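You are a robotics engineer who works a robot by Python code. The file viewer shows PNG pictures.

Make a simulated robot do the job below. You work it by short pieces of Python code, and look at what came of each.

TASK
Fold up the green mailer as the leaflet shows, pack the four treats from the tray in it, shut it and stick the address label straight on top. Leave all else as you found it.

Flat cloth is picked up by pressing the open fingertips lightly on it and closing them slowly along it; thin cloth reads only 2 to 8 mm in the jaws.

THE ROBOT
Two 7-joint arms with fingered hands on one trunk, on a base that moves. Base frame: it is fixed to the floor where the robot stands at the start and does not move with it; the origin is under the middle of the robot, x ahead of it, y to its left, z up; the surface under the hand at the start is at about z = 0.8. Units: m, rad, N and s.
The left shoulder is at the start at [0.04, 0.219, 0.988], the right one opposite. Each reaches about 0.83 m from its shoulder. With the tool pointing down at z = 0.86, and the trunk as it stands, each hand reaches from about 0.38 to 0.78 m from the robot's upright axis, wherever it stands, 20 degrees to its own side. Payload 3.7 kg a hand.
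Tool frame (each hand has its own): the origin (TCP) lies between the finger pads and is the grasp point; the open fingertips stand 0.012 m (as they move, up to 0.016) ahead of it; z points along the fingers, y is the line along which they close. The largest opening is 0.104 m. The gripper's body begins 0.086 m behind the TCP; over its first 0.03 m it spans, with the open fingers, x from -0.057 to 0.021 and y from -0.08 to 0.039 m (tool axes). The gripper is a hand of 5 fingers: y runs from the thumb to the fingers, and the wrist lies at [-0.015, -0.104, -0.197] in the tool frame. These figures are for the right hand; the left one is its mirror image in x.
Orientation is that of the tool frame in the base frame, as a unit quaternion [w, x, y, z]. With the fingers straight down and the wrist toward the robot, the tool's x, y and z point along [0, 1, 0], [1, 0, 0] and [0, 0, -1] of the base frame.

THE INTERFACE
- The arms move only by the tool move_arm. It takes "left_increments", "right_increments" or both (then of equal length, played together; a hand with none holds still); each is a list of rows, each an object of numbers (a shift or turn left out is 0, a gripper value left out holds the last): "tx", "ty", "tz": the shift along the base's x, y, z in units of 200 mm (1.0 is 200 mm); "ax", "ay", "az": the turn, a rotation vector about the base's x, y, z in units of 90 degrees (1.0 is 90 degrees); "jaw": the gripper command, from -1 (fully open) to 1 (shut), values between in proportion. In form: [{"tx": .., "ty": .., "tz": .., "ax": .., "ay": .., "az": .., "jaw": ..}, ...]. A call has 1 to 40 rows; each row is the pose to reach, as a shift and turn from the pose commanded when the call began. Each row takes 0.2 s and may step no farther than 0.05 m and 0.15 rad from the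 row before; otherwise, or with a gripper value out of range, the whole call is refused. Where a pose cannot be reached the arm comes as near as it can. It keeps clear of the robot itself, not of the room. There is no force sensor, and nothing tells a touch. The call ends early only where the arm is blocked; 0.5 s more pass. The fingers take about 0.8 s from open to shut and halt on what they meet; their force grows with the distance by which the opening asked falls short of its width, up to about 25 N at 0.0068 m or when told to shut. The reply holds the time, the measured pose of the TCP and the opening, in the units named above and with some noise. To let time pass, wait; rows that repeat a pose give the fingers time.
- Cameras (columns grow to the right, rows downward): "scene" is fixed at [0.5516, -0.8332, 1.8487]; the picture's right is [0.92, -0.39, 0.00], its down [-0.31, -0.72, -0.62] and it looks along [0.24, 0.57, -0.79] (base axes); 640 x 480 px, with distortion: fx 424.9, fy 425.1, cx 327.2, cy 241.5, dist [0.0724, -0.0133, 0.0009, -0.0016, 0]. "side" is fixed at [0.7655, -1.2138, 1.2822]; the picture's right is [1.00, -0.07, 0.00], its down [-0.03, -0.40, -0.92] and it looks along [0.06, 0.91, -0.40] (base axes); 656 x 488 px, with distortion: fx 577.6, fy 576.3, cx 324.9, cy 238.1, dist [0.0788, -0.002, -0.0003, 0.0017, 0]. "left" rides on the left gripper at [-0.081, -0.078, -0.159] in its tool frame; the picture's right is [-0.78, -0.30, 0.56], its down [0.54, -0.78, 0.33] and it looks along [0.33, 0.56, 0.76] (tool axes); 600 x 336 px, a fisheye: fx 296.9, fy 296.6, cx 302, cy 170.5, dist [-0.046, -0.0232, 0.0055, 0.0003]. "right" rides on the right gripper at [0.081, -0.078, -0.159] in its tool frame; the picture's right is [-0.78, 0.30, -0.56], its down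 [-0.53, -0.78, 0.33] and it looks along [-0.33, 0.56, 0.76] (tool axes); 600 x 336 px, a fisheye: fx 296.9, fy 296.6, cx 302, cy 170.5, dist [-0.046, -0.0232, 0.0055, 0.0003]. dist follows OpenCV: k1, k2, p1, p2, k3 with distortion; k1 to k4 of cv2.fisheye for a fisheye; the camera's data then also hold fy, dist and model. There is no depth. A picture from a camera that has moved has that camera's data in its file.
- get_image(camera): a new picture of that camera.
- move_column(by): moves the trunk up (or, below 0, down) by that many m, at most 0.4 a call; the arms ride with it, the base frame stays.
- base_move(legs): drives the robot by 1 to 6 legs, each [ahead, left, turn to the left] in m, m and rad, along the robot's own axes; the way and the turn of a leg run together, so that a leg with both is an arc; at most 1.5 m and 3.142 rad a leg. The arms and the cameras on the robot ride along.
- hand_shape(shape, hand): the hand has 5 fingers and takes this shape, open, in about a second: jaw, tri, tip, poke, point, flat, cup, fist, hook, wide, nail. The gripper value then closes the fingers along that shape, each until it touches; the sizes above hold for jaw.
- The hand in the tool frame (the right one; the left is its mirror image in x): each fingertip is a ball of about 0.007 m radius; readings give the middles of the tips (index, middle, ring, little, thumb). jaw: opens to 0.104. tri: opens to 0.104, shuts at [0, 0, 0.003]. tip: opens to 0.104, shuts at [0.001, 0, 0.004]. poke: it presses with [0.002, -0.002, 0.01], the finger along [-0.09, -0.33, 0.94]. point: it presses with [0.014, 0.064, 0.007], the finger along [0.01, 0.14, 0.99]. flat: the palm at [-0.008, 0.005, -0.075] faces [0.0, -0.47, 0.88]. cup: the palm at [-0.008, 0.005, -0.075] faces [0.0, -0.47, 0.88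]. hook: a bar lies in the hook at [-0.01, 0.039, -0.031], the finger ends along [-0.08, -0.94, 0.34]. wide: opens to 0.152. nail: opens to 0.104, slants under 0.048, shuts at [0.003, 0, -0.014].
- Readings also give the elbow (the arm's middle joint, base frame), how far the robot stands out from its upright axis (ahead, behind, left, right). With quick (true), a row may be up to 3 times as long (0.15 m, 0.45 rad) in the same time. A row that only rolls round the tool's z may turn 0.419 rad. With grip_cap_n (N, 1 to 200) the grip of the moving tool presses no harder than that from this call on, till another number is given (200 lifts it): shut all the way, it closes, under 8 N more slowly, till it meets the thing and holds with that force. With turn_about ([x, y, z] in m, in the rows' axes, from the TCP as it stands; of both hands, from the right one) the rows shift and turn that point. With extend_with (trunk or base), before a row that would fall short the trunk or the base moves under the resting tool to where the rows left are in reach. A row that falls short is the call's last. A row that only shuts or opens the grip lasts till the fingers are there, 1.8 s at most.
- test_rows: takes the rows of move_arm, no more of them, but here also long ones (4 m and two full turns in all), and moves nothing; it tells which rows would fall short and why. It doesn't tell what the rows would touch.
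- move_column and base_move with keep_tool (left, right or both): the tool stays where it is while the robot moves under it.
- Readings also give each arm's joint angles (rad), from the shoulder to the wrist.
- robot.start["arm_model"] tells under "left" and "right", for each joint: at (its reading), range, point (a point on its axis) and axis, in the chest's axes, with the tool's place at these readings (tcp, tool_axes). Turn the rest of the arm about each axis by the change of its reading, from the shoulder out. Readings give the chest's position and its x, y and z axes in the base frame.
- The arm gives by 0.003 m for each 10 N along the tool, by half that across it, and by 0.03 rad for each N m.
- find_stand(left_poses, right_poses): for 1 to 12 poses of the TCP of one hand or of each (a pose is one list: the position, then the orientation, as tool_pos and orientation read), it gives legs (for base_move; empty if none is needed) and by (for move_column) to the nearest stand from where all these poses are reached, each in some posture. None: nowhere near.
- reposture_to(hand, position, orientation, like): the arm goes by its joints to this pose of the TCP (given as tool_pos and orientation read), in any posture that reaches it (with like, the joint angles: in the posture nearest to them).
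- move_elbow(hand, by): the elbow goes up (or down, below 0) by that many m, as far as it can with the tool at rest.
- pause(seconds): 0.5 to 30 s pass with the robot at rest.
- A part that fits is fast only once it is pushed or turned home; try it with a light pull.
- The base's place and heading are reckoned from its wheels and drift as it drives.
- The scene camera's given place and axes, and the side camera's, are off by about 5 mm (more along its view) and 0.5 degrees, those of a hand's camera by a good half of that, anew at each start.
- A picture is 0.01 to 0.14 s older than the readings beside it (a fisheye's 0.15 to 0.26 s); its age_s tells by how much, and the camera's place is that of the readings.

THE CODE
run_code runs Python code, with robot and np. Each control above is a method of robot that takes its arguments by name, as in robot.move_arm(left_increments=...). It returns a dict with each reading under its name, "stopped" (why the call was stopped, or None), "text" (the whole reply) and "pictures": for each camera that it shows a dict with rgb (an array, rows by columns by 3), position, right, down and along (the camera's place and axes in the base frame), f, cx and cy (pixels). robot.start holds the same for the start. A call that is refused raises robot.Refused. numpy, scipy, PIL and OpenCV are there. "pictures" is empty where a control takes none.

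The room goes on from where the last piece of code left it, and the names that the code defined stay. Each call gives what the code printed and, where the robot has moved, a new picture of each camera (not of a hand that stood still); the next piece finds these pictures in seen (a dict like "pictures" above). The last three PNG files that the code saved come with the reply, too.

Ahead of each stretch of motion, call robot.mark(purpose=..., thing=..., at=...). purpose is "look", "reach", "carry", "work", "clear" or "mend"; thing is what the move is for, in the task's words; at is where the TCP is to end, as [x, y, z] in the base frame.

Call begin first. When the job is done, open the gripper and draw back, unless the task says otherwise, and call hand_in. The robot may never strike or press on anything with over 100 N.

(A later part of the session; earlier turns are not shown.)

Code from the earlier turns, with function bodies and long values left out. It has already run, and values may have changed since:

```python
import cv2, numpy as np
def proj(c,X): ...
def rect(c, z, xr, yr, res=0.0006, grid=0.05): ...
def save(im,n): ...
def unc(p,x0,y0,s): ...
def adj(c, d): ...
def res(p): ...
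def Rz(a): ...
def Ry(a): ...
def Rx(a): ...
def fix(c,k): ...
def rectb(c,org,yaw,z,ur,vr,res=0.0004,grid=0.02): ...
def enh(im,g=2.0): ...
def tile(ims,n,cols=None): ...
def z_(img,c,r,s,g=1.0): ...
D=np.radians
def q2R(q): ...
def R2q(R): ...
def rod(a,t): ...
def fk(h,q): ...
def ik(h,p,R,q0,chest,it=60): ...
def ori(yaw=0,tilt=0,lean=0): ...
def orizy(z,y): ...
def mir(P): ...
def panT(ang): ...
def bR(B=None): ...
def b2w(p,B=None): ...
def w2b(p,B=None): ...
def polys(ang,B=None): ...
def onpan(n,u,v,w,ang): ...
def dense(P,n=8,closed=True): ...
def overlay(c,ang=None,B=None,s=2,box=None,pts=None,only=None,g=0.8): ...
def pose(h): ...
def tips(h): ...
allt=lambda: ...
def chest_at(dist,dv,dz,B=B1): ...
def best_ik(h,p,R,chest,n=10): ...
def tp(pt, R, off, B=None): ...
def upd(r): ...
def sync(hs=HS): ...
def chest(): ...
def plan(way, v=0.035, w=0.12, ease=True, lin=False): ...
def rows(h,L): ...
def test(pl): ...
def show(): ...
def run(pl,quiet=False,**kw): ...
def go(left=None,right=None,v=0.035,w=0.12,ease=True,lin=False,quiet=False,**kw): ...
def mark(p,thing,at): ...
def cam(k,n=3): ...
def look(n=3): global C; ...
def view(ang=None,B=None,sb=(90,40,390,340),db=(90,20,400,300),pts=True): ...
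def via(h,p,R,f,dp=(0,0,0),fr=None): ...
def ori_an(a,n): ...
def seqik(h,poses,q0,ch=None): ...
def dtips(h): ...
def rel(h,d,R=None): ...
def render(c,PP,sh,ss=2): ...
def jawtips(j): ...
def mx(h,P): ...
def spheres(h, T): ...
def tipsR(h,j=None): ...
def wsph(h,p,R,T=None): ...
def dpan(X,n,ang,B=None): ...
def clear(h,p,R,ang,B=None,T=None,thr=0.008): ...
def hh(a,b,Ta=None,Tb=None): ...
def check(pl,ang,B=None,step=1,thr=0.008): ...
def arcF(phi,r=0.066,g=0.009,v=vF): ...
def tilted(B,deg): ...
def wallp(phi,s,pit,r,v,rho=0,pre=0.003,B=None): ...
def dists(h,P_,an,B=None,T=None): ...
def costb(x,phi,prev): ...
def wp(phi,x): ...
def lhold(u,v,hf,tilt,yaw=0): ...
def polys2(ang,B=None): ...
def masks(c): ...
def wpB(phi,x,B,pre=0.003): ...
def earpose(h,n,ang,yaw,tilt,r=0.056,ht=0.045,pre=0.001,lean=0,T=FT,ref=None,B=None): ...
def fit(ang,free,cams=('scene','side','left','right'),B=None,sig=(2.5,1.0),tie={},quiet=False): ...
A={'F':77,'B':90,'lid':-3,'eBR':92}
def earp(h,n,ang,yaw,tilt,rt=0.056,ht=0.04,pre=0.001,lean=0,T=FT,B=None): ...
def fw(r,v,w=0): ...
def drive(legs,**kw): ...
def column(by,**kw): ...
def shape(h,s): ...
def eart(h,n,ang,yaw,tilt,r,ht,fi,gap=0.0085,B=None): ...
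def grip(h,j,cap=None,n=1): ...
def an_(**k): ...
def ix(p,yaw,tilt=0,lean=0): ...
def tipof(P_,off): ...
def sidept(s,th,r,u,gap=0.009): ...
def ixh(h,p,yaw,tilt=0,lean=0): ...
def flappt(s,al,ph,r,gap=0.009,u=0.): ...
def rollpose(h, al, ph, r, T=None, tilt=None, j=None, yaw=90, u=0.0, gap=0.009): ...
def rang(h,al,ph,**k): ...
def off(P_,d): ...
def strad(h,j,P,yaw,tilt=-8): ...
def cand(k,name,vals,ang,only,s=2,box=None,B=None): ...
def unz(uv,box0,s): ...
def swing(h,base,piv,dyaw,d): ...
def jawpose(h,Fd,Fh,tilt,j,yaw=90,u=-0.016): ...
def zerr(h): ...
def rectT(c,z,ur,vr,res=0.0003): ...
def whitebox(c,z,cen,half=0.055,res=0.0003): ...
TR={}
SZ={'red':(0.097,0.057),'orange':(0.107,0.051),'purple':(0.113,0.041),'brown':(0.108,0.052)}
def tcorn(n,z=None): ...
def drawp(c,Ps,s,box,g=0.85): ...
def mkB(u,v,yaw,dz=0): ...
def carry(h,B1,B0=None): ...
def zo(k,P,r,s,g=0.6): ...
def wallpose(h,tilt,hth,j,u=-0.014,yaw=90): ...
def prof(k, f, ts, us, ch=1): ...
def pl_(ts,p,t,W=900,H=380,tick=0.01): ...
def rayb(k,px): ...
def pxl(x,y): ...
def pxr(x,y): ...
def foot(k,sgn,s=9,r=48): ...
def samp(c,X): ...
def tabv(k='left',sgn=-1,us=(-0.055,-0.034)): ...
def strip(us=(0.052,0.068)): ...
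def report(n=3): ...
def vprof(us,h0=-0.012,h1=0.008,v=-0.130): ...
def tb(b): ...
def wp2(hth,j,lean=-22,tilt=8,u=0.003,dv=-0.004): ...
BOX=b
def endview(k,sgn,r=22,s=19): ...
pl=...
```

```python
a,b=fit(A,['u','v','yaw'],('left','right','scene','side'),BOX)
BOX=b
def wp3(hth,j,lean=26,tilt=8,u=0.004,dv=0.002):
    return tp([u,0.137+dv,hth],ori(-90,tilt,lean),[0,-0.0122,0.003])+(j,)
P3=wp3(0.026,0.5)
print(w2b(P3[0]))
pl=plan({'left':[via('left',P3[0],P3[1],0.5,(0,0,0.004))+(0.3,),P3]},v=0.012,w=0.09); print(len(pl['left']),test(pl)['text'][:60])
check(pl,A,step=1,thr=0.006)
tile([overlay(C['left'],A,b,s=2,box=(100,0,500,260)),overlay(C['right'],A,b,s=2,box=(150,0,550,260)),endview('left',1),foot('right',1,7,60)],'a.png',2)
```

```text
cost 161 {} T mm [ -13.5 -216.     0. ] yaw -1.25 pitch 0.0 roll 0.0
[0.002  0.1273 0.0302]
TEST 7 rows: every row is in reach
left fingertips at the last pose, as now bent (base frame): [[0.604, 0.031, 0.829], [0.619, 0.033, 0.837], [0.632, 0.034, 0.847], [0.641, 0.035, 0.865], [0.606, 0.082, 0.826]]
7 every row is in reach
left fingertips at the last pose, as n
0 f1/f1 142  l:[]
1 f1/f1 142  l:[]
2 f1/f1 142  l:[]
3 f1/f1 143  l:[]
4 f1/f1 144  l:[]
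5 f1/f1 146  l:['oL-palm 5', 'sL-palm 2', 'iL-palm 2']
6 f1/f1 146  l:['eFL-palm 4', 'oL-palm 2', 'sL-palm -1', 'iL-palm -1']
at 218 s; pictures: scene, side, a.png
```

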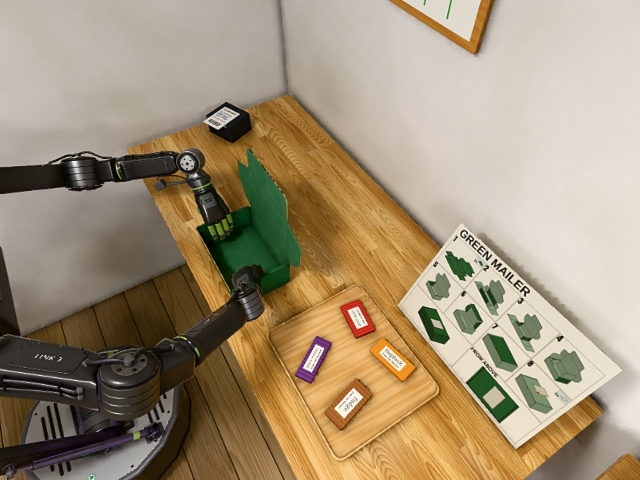

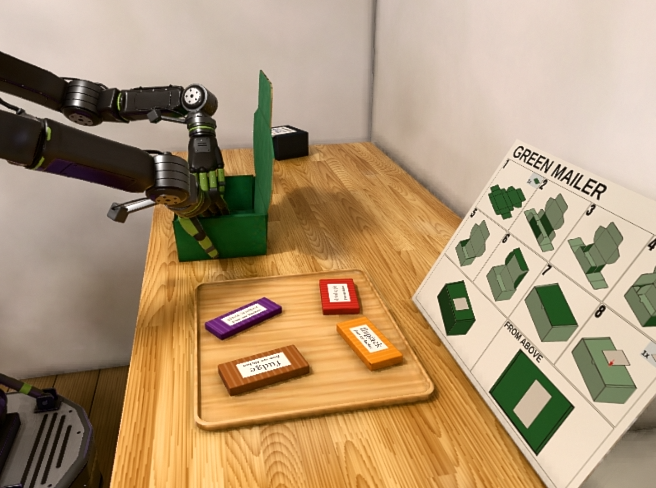

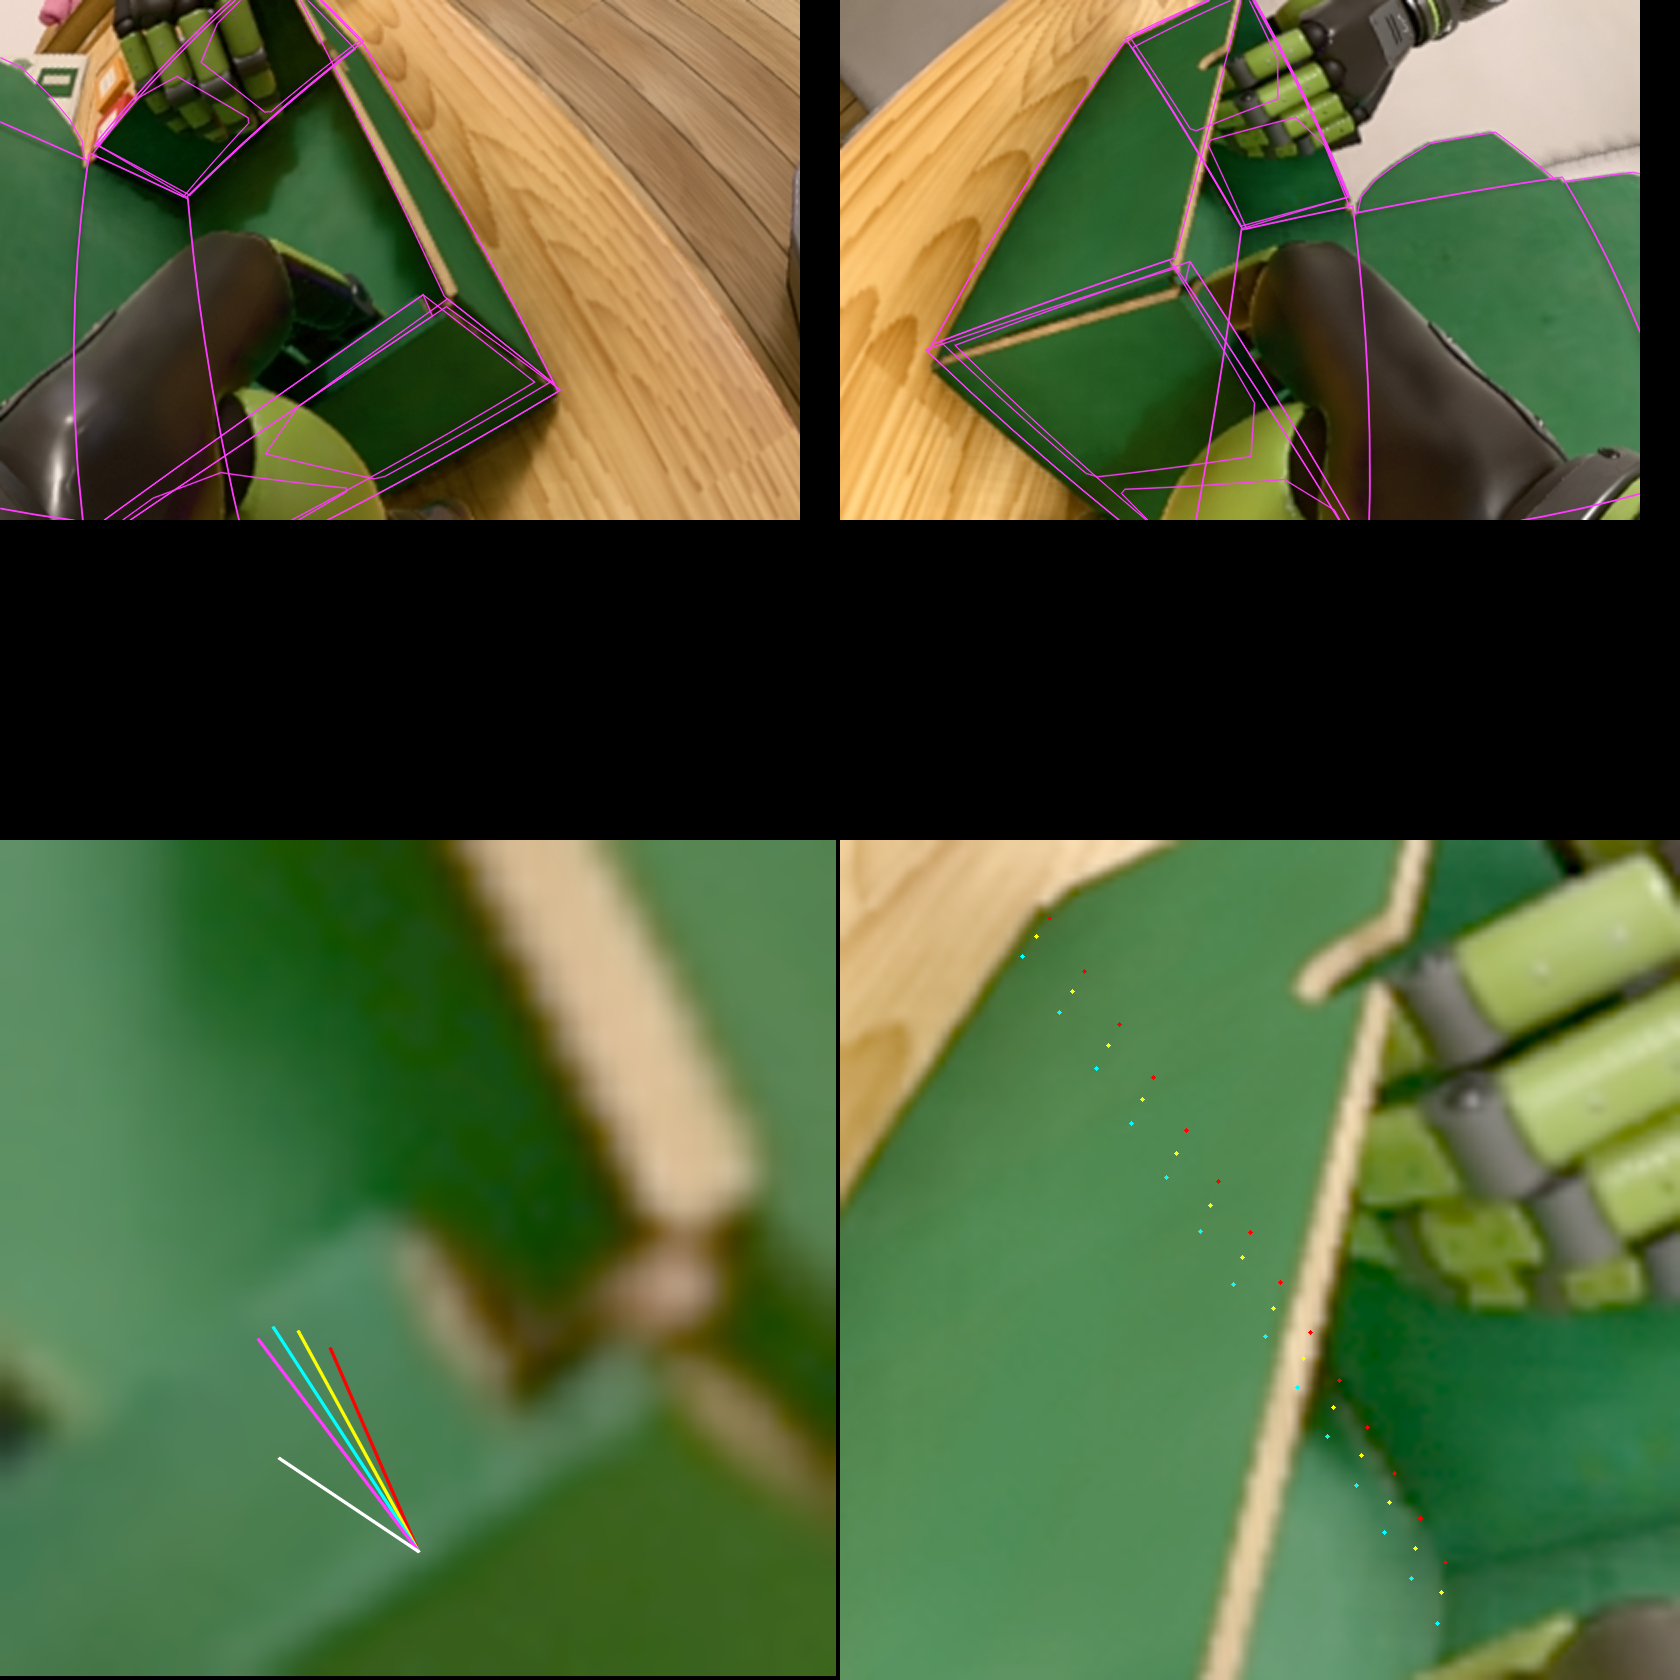

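```python
P4=wp3(0.010,0.52)
pl=plan({'left':[via('left',P3[0],P3[1],0.5,(0,0,0.006))+(0.3,),wp3(0.030,0.48),wp3(0.022,0.52)]},v=0.012,w=0.09)
mark('work','rim of the left inner flap of the mailer',wp3(0.012,0.5)[0])
pl['left']+=[wp3(h_,0.52) for h_ in (0.018,0.014,0.011)]
run(pl,grip_cap_n=10)
look(6); print('zerr',zerr('left'),(w2b(tips('left'))*1000).round(1))
def endv2(k,c,sgn,r=22,s=19):
    im=np.ascontiguousarray(z_(C[k]['rgb'],c,r,s,0.5)); p0=np.array([-0.078,sgn*0.1285,0.0835])
    for t,col in ((0,(255,0,0)),(15,(255,255,0)),(30,(0,255,255)),(90,(255,255,255))):
        p1=p0+0.0065*np.array([0,-sgn*np.cos(D(t)),np.sin(D(t))])
        q=proj(C[k],np.array([b2w(p0),b2w(p1)]))*s; q=q-q[0]+[r*s,r*s*1.8]
        cv2.line(im,tuple(q[0].round().astype(int).tolist()),tuple(q[1].round().astype(int).tolist()),col,2,cv2.LINE_AA)
    return im
tile([endview('left',1),foot('right',1,7,60)],'a.png',2)
```

```text
left box [  2.7088 125.3651  21.    ] err mm [ 0.7554 -1.9711  5.8038] rot [-0.13  0.29  0.1 ] gap 0.0251 q [ 0.86  0.35 -0.78  1.17  1.39 -1.02 -1.44] elbowT [-0.34   0.165  0.17 ]
right box [ -15.9882 -122.8308   26.1   ] err mm [-1.6331 -1.0192 -0.7288] rot [ 0.18  0.21 -0.12] gap 0.0418 q [ 1.48  0.76 -1.96  1.26 -0.54  0.62  1.28] elbowT [-0.334 -0.576  0.329]
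t 220.8 chest [0.0166, -0.0901, 1.1608]
zerr 0.005803785821240304 [[ -2.7 105.5  17.6]
 [ 13.3 105.5  25. ]
 [ 26.  105.6  35.8]
 [ 35.  105.9  53.2]
 [  5.4 145.1  15. ]]
at 221 s; pictures: scene, left, side, a.png
```

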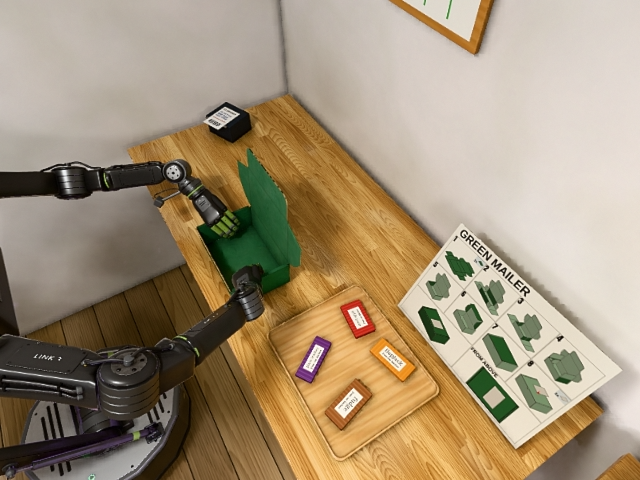

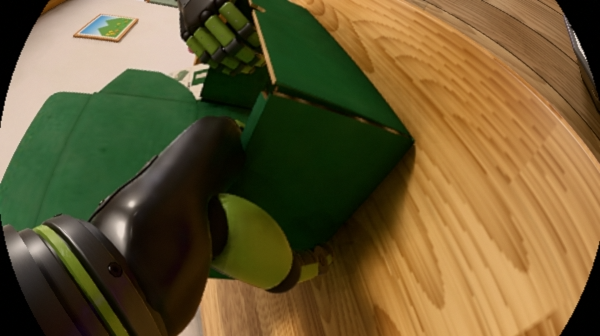

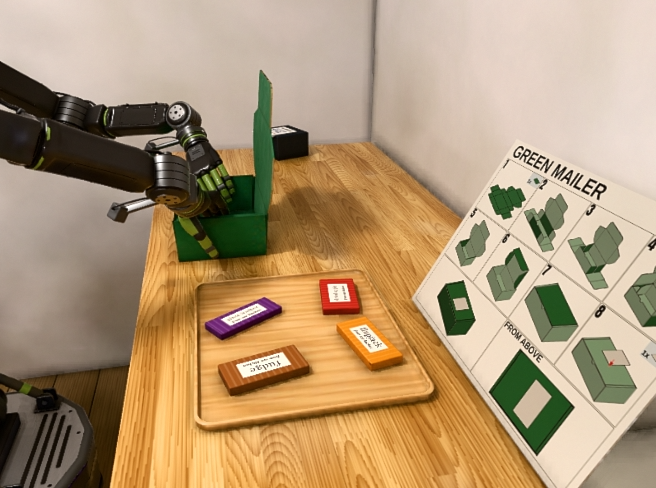

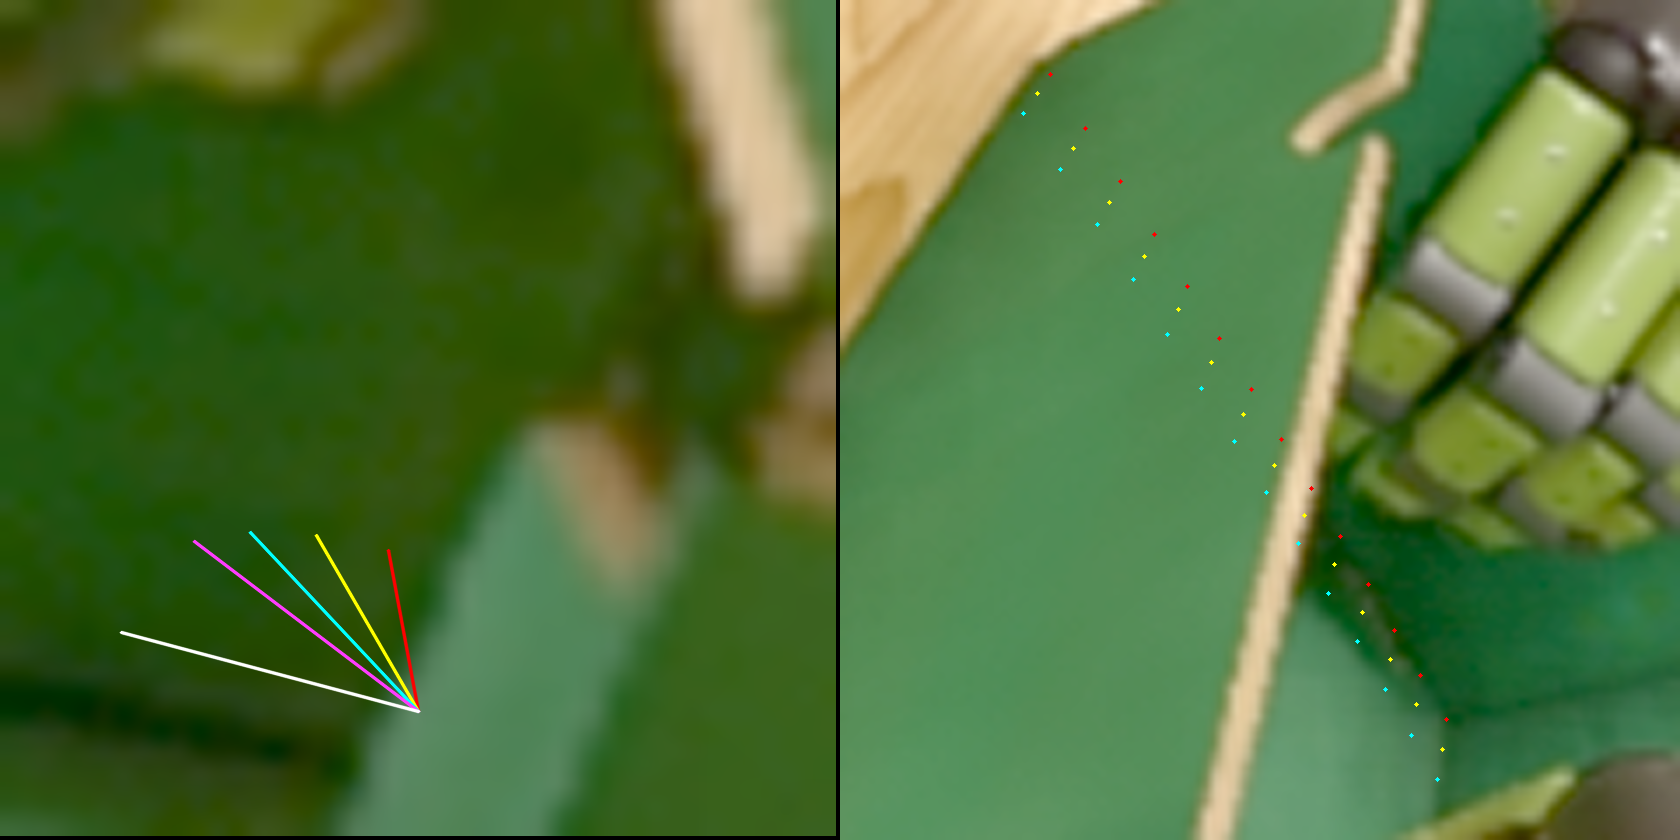

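```python
go(left=[rel('left',(0,0,-0.007))],v=0.004)
look(6); print('zerr',zerr('left'),(w2b(tips('left'))*1000).round(1))
tile([endview('left',1),foot('right',1,7,60)],'a.png',2)
```

```text
left box [  1.1337 124.0502  19.1   ] err mm [-0.8197 -3.2861 10.9038] rot [-0.34  0.42  0.04] gap 0.0251 q [ 0.86  0.35 -0.77  1.15  1.39 -1.02 -1.45] elbowT [-0.336  0.168  0.172]
right box [ -16.5091 -122.9673   26.4   ] err mm [-2.1541 -1.1557 -0.4288] rot [ 0.05  0.21 -0.03] gap 0.0418 q [ 1.47  0.76 -1.96  1.25 -0.54  0.62  1.28] elbowT [-0.338 -0.573  0.33 ]
t 221.5 chest [0.0147, -0.0902, 1.1605]
zerr 0.010903785821240297 [[ -4.3 104.1  15.8]
 [ 11.7 104.1  23.1]
 [ 24.5 104.3  33.9]
 [ 33.5 104.7  51.3]
 [  3.8 143.8  13.1]]
at 222 s; pictures: scene, side, a.png
```

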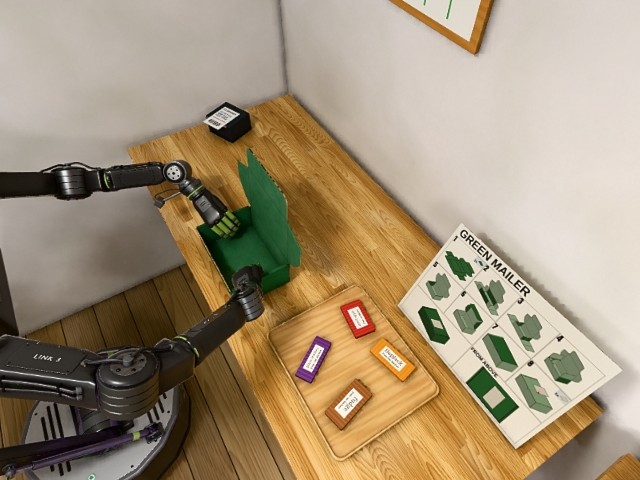

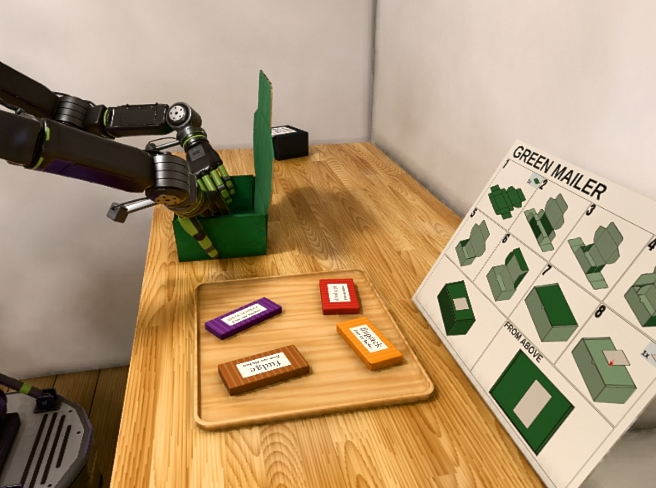

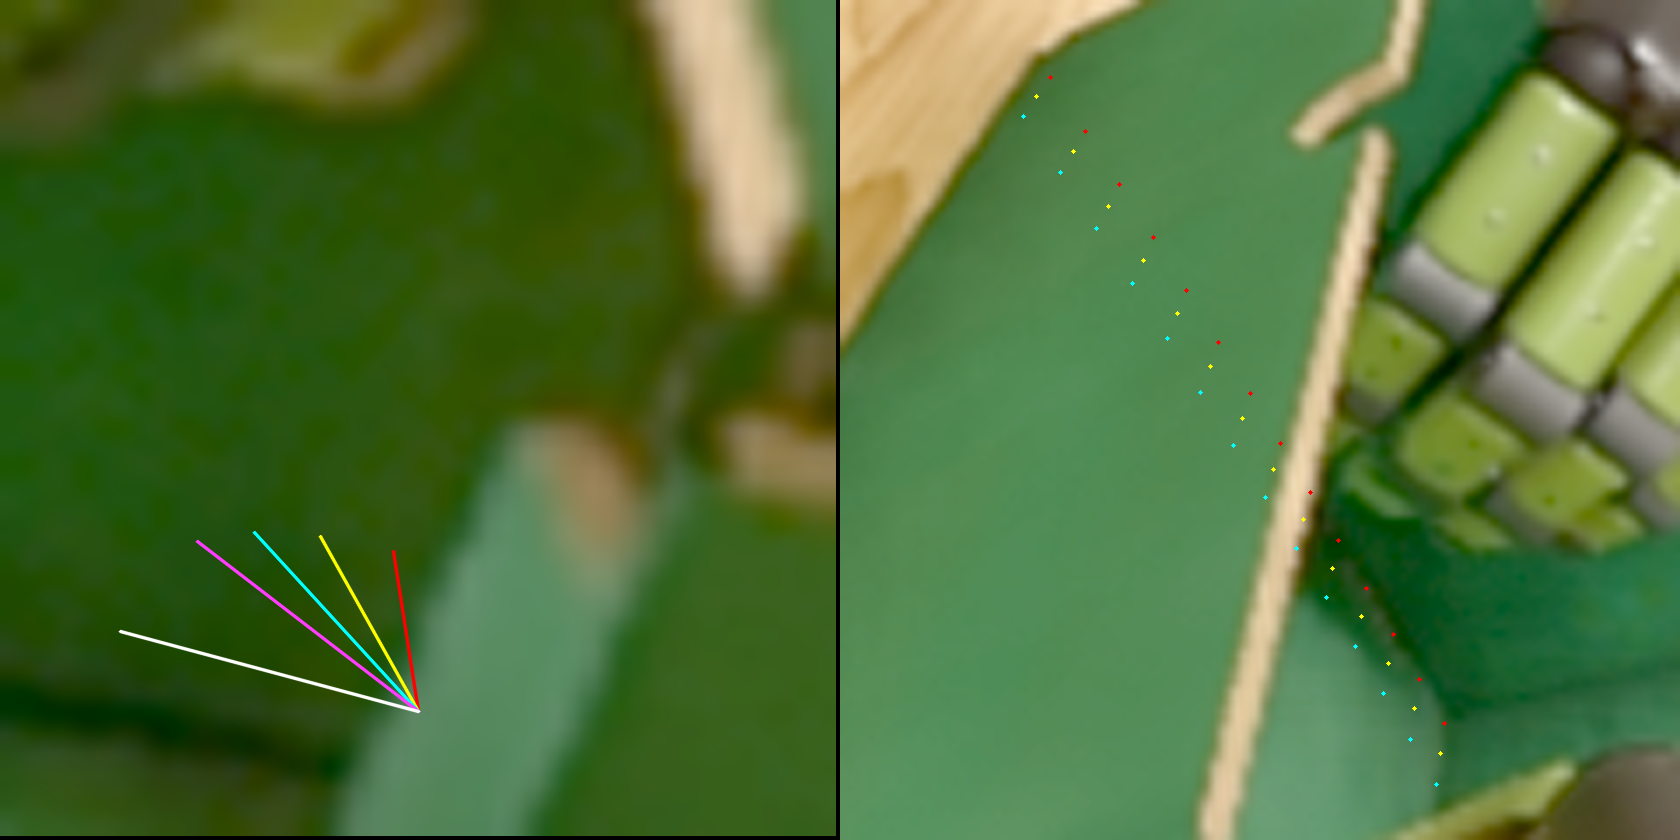

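```python
go(left=[rel('left',(0,0,0.0065))+(0.6,)],v=0.004,grip_cap_n=20,quiet=True)
grip('left',1.0,cap=20)
look(6); print('zerr',zerr('left'),(w2b(tips('left'))*1000).round(1))
tile([endview('left',1),foot('right',1,7,60)],'a.png',2)
```

```text
left gap 0.0109
zerr 0.003703785821240313 [[ -1.  116.2  14.6]
 [ 12.9 117.4  21.4]
 [ 28.5 116.1  31.4]
 [ 37.  116.2  49.7]
 [  4.4 135.   16. ]]
at 224 s; pictures: scene, left, side, a.png
```

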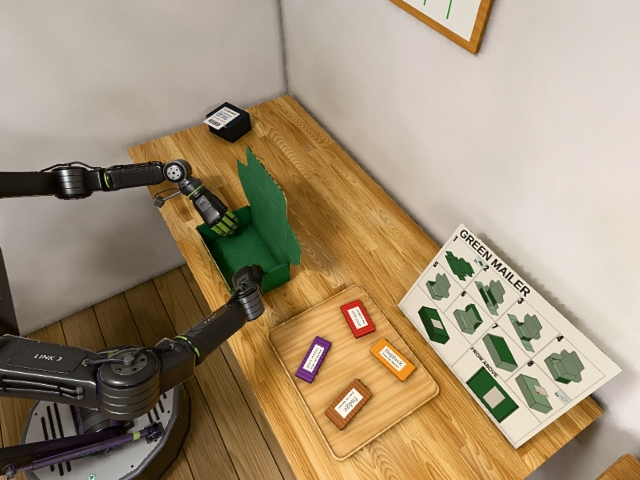

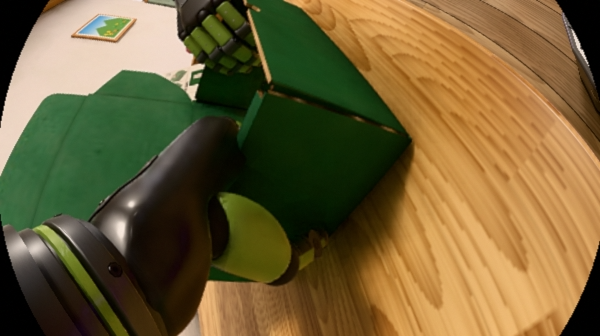

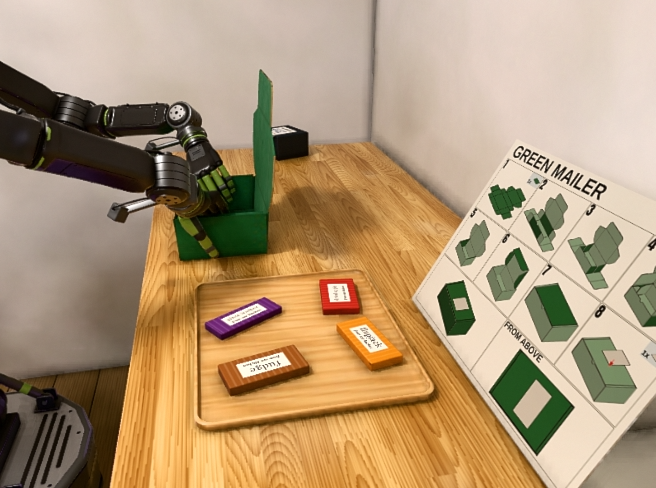

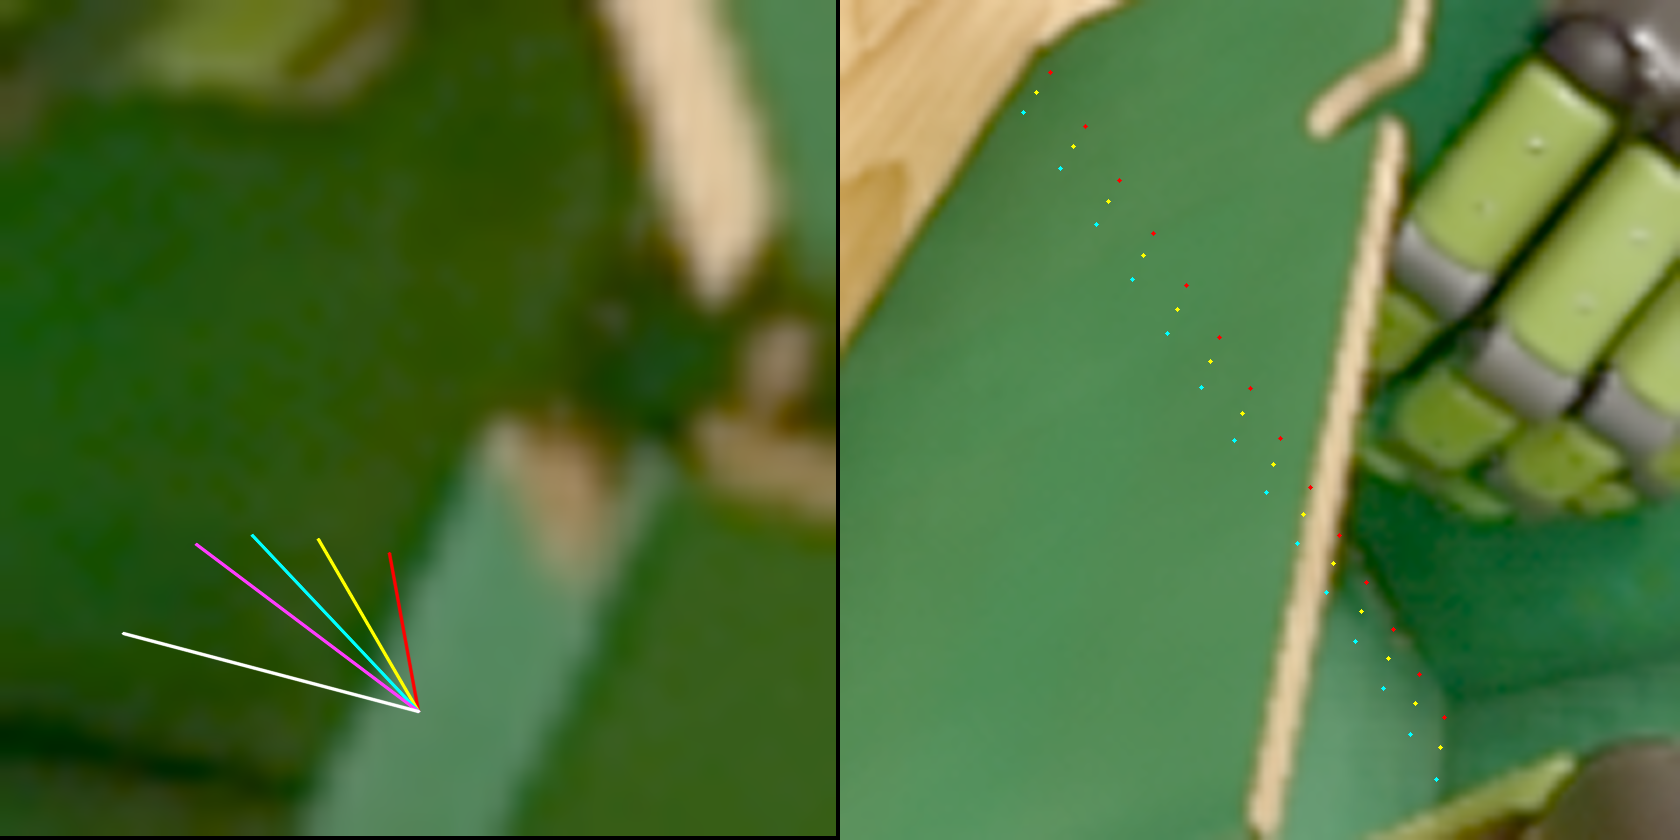

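```python
pl={'left':[rel('left',(0,0,-0.004))+(1.0,),rel('left',(0,0,-0.007))+(0.7,),rel('left',(0,0,-0.009))+(0.55,)]}
run(pl)
look(6); print('zerr',zerr('left'),(w2b(tips('left'))*1000).round(1))
tile([endview('left',1),foot('right',1,7,60)],'a.png',2)
```

```text
left box [  1.9649 122.6363  17.4   ] err mm [ 0.0115 -4.7    11.7038] rot [-0.46  0.66  0.12] gap 0.0235 q [ 0.86  0.35 -0.77  1.15  1.4  -1.02 -1.45] elbowT [-0.335  0.164  0.174]
right box [ -16.3231 -123.0913   26.2   ] err mm [-1.968  -1.2797 -0.6288] rot [ 0.16  0.07 -0.01] gap 0.0418 q [ 1.47  0.76 -1.96  1.25 -0.54  0.62  1.28] elbowT [-0.337 -0.573  0.327]
t 225.0 chest [0.0136, -0.0904, 1.1614]
zerr 0.01170378582124032 [[ -3.2 104.5  14.4]
 [ 11.8 104.2  21.8]
 [ 25.7 103.8  30.8]
 [ 33.3 105.4  48.2]
 [  4.1 141.8  12.9]]
at 225 s; pictures: scene, left, side, a.png
```

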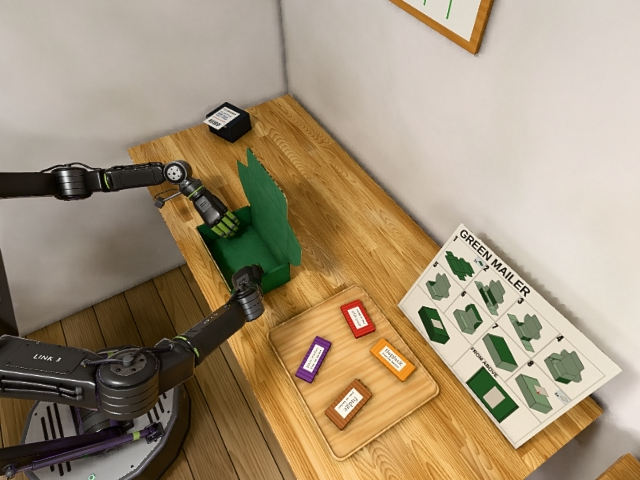

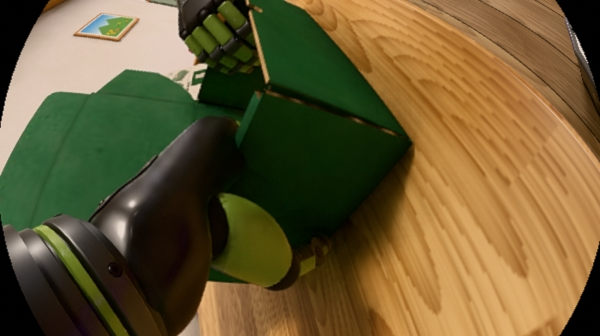

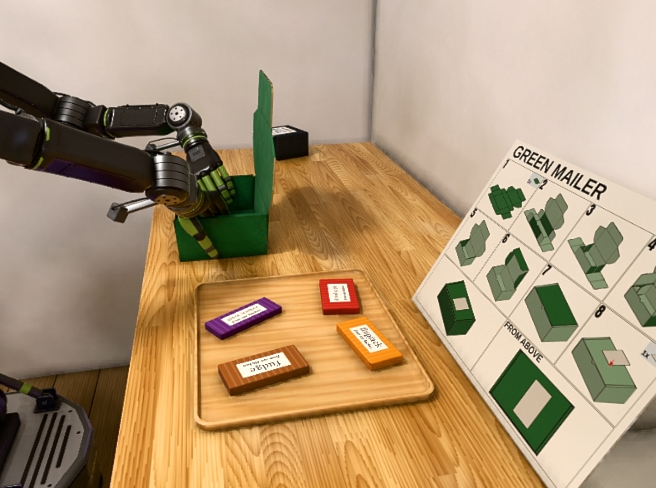

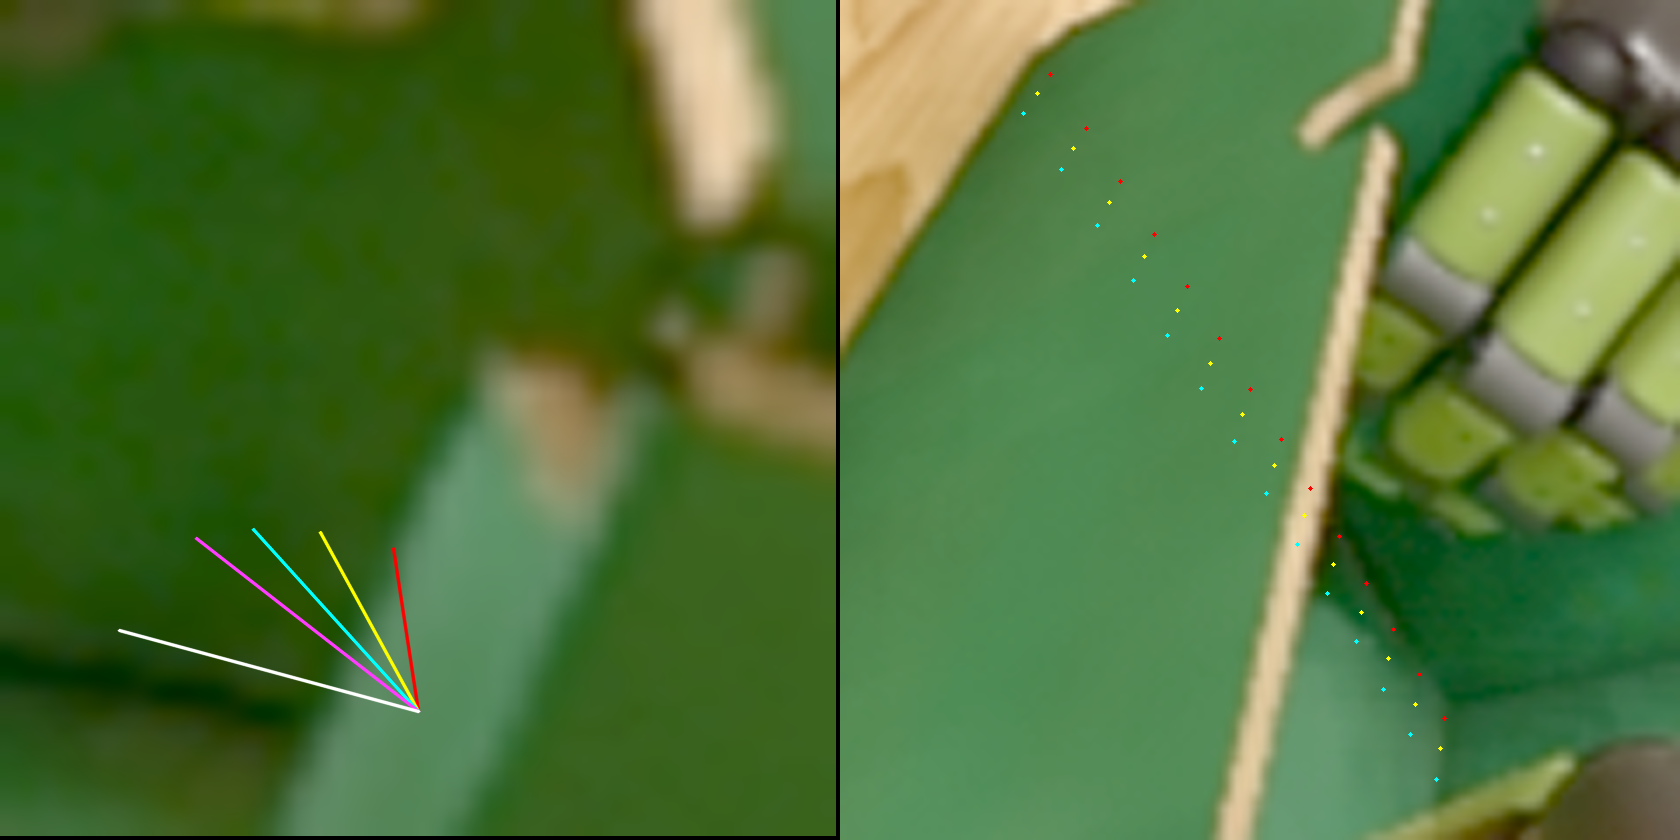

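```python
mark('clear','left inner flap of the mailer',rel('left',(0,0,0.025))[0])
pl={'left':[rel('left',(0,0,0.005))+(0.55,),rel('left',(0,0,0.010))+(0.5,),rel('left',(0,0,0.016))+(0.4,),rel('left',(0,0,0.023))+(0.28,),rel('left',(0,0,0.028))+(0.2,)]}
run(pl)
look(6)
tile([endview('left',1),foot('right',1,7,60)],'a.png',2)
print(TR,SZ)
```

```text
left box [  0.749  125.8114  34.    ] err mm [-1.2044 -1.5249  0.3038] rot [ 0.01  0.01 -0.08] gap 0.0411 q [ 0.87  0.37 -0.77  1.21  1.38 -1.04 -1.4 ] elbowT [-0.34   0.17   0.174]
right box [ -15.5541 -122.5827   26.2   ] err mm [-1.1991 -0.7711 -0.6288] rot [0.02 0.07 0.08] gap 0.0418 q [ 1.48  0.77 -1.96  1.26 -0.54  0.61  1.28] elbowT [-0.339 -0.574  0.327]
t 226.3 chest [0.0159, -0.0896, 1.1611]
{'red': {'c': array([ 0.164 , -0.5515]), 'z': np.float64(0.815633730904346), 'ang': np.float64(81.54318339506597)}, 'orange': {'c': array([ 0.1745, -0.6916]), 'z': np.float64(0.8157474625978305), 'ang': np.float64(101.82111083789351)}, 'purple': {'c': array([ 0.0061, -0.586 ]), 'z': np.float64(0.8140903793678979), 'ang': np.float64(31.972189026552783)}, 'brown': {'c': array([ 0.0205, -0.7237]), 'z': np.float64(0.8156765295720246), 'ang': np.float64(13.836972622243252)}} {'red': (0.097, 0.057), 'orange': (0.107, 0.051), 'purple': (0.113, 0.041), 'brown': (0.108, 0.052)}
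at 226 s; pictures: scene, left, side, a.png
```

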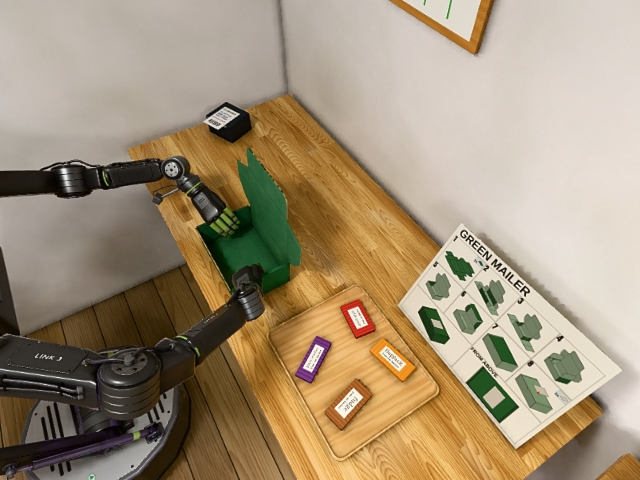

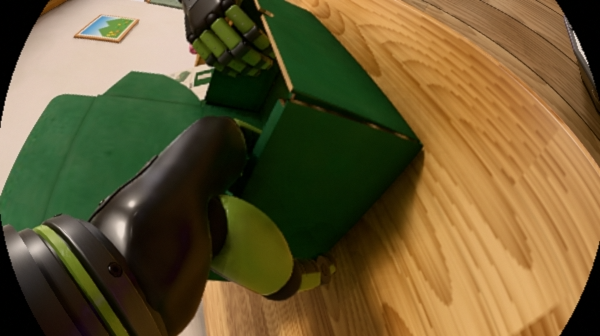

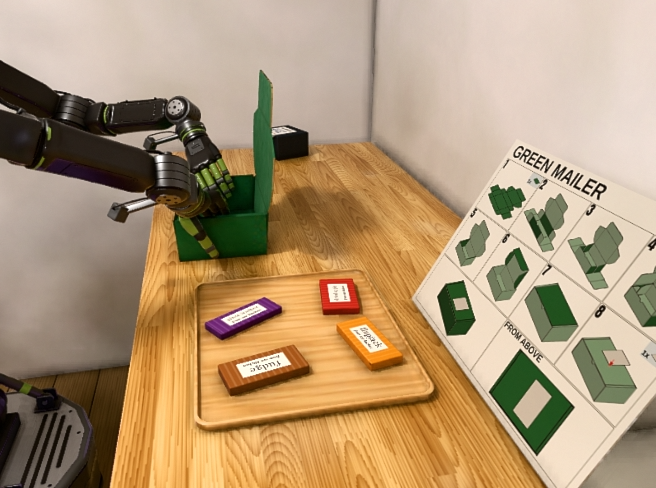

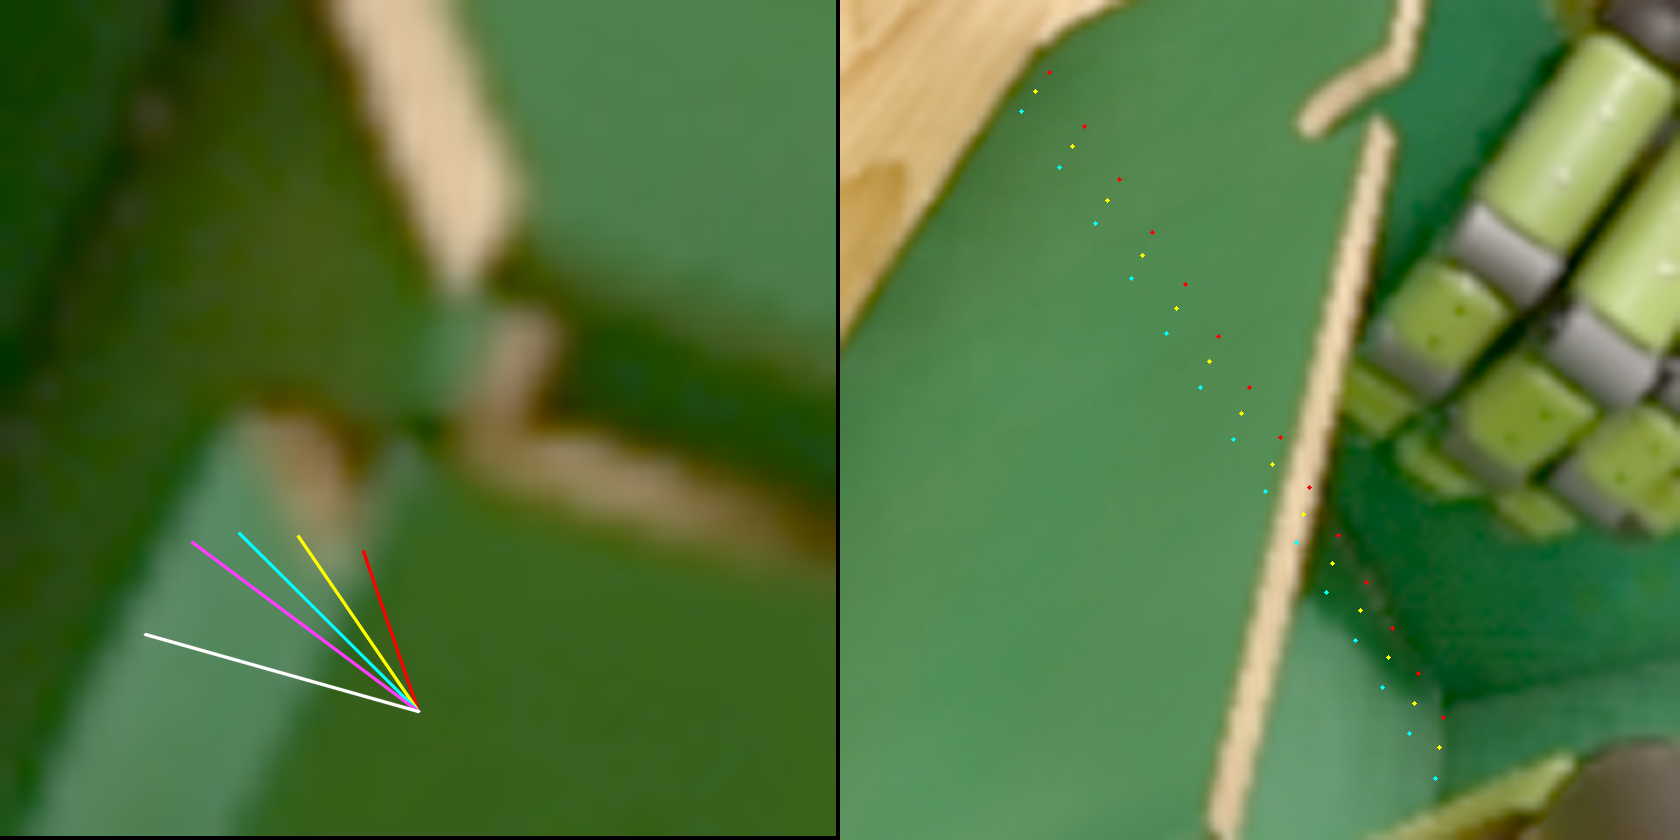

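```python
mark('mend','rim of the left inner flap of the mailer',rel('left',(0,0,-0.028))[0])
pl={'left':[rel('left',(0,0,-0.006))+(0.3,),rel('left',(0,0.001,-0.013))+(0.45,),rel('left',(0,0.002,-0.019))+(0.55,),rel('left',(0,0.002,-0.024))+(0.55,),rel('left',(0,0.002,-0.028))+(0.55,)]}
run(pl,grip_cap_n=12)
look(8); print('zerr',zerr('left'),(w2b(tips('left'))*1000).round(1))
tile([endview('left',1),foot('right',1,7,60)],'a.png',2)
```

```text
left box [  1.4682 126.7293  19.6   ] err mm [-0.4416 -2.6064 13.9038] rot [-0.82  0.44  0.05] gap 0.0239 q [ 0.85  0.35 -0.76  1.15  1.4  -1.03 -1.46] elbowT [-0.339  0.165  0.169]
right box [ -16.0253 -123.9347   27.8   ] err mm [-1.6702 -2.1231  0.9712] rot [0.14 0.06 0.11] gap 0.0418 q [ 1.47  0.76 -1.95  1.25 -0.54  0.62  1.28] elbowT [-0.334 -0.573  0.328]
t 227.8 chest [0.0143, -0.0912, 1.1622]
zerr 0.01390378582124041 [[ -3.4 111.1  16.2]
 [ 11.6 107.2  24.2]
 [ 25.1 107.9  34.4]
 [ 33.3 106.4  50.9]
 [  2.4 140.2  17.2]]
at 228 s; pictures: scene, left, side, a.png
```

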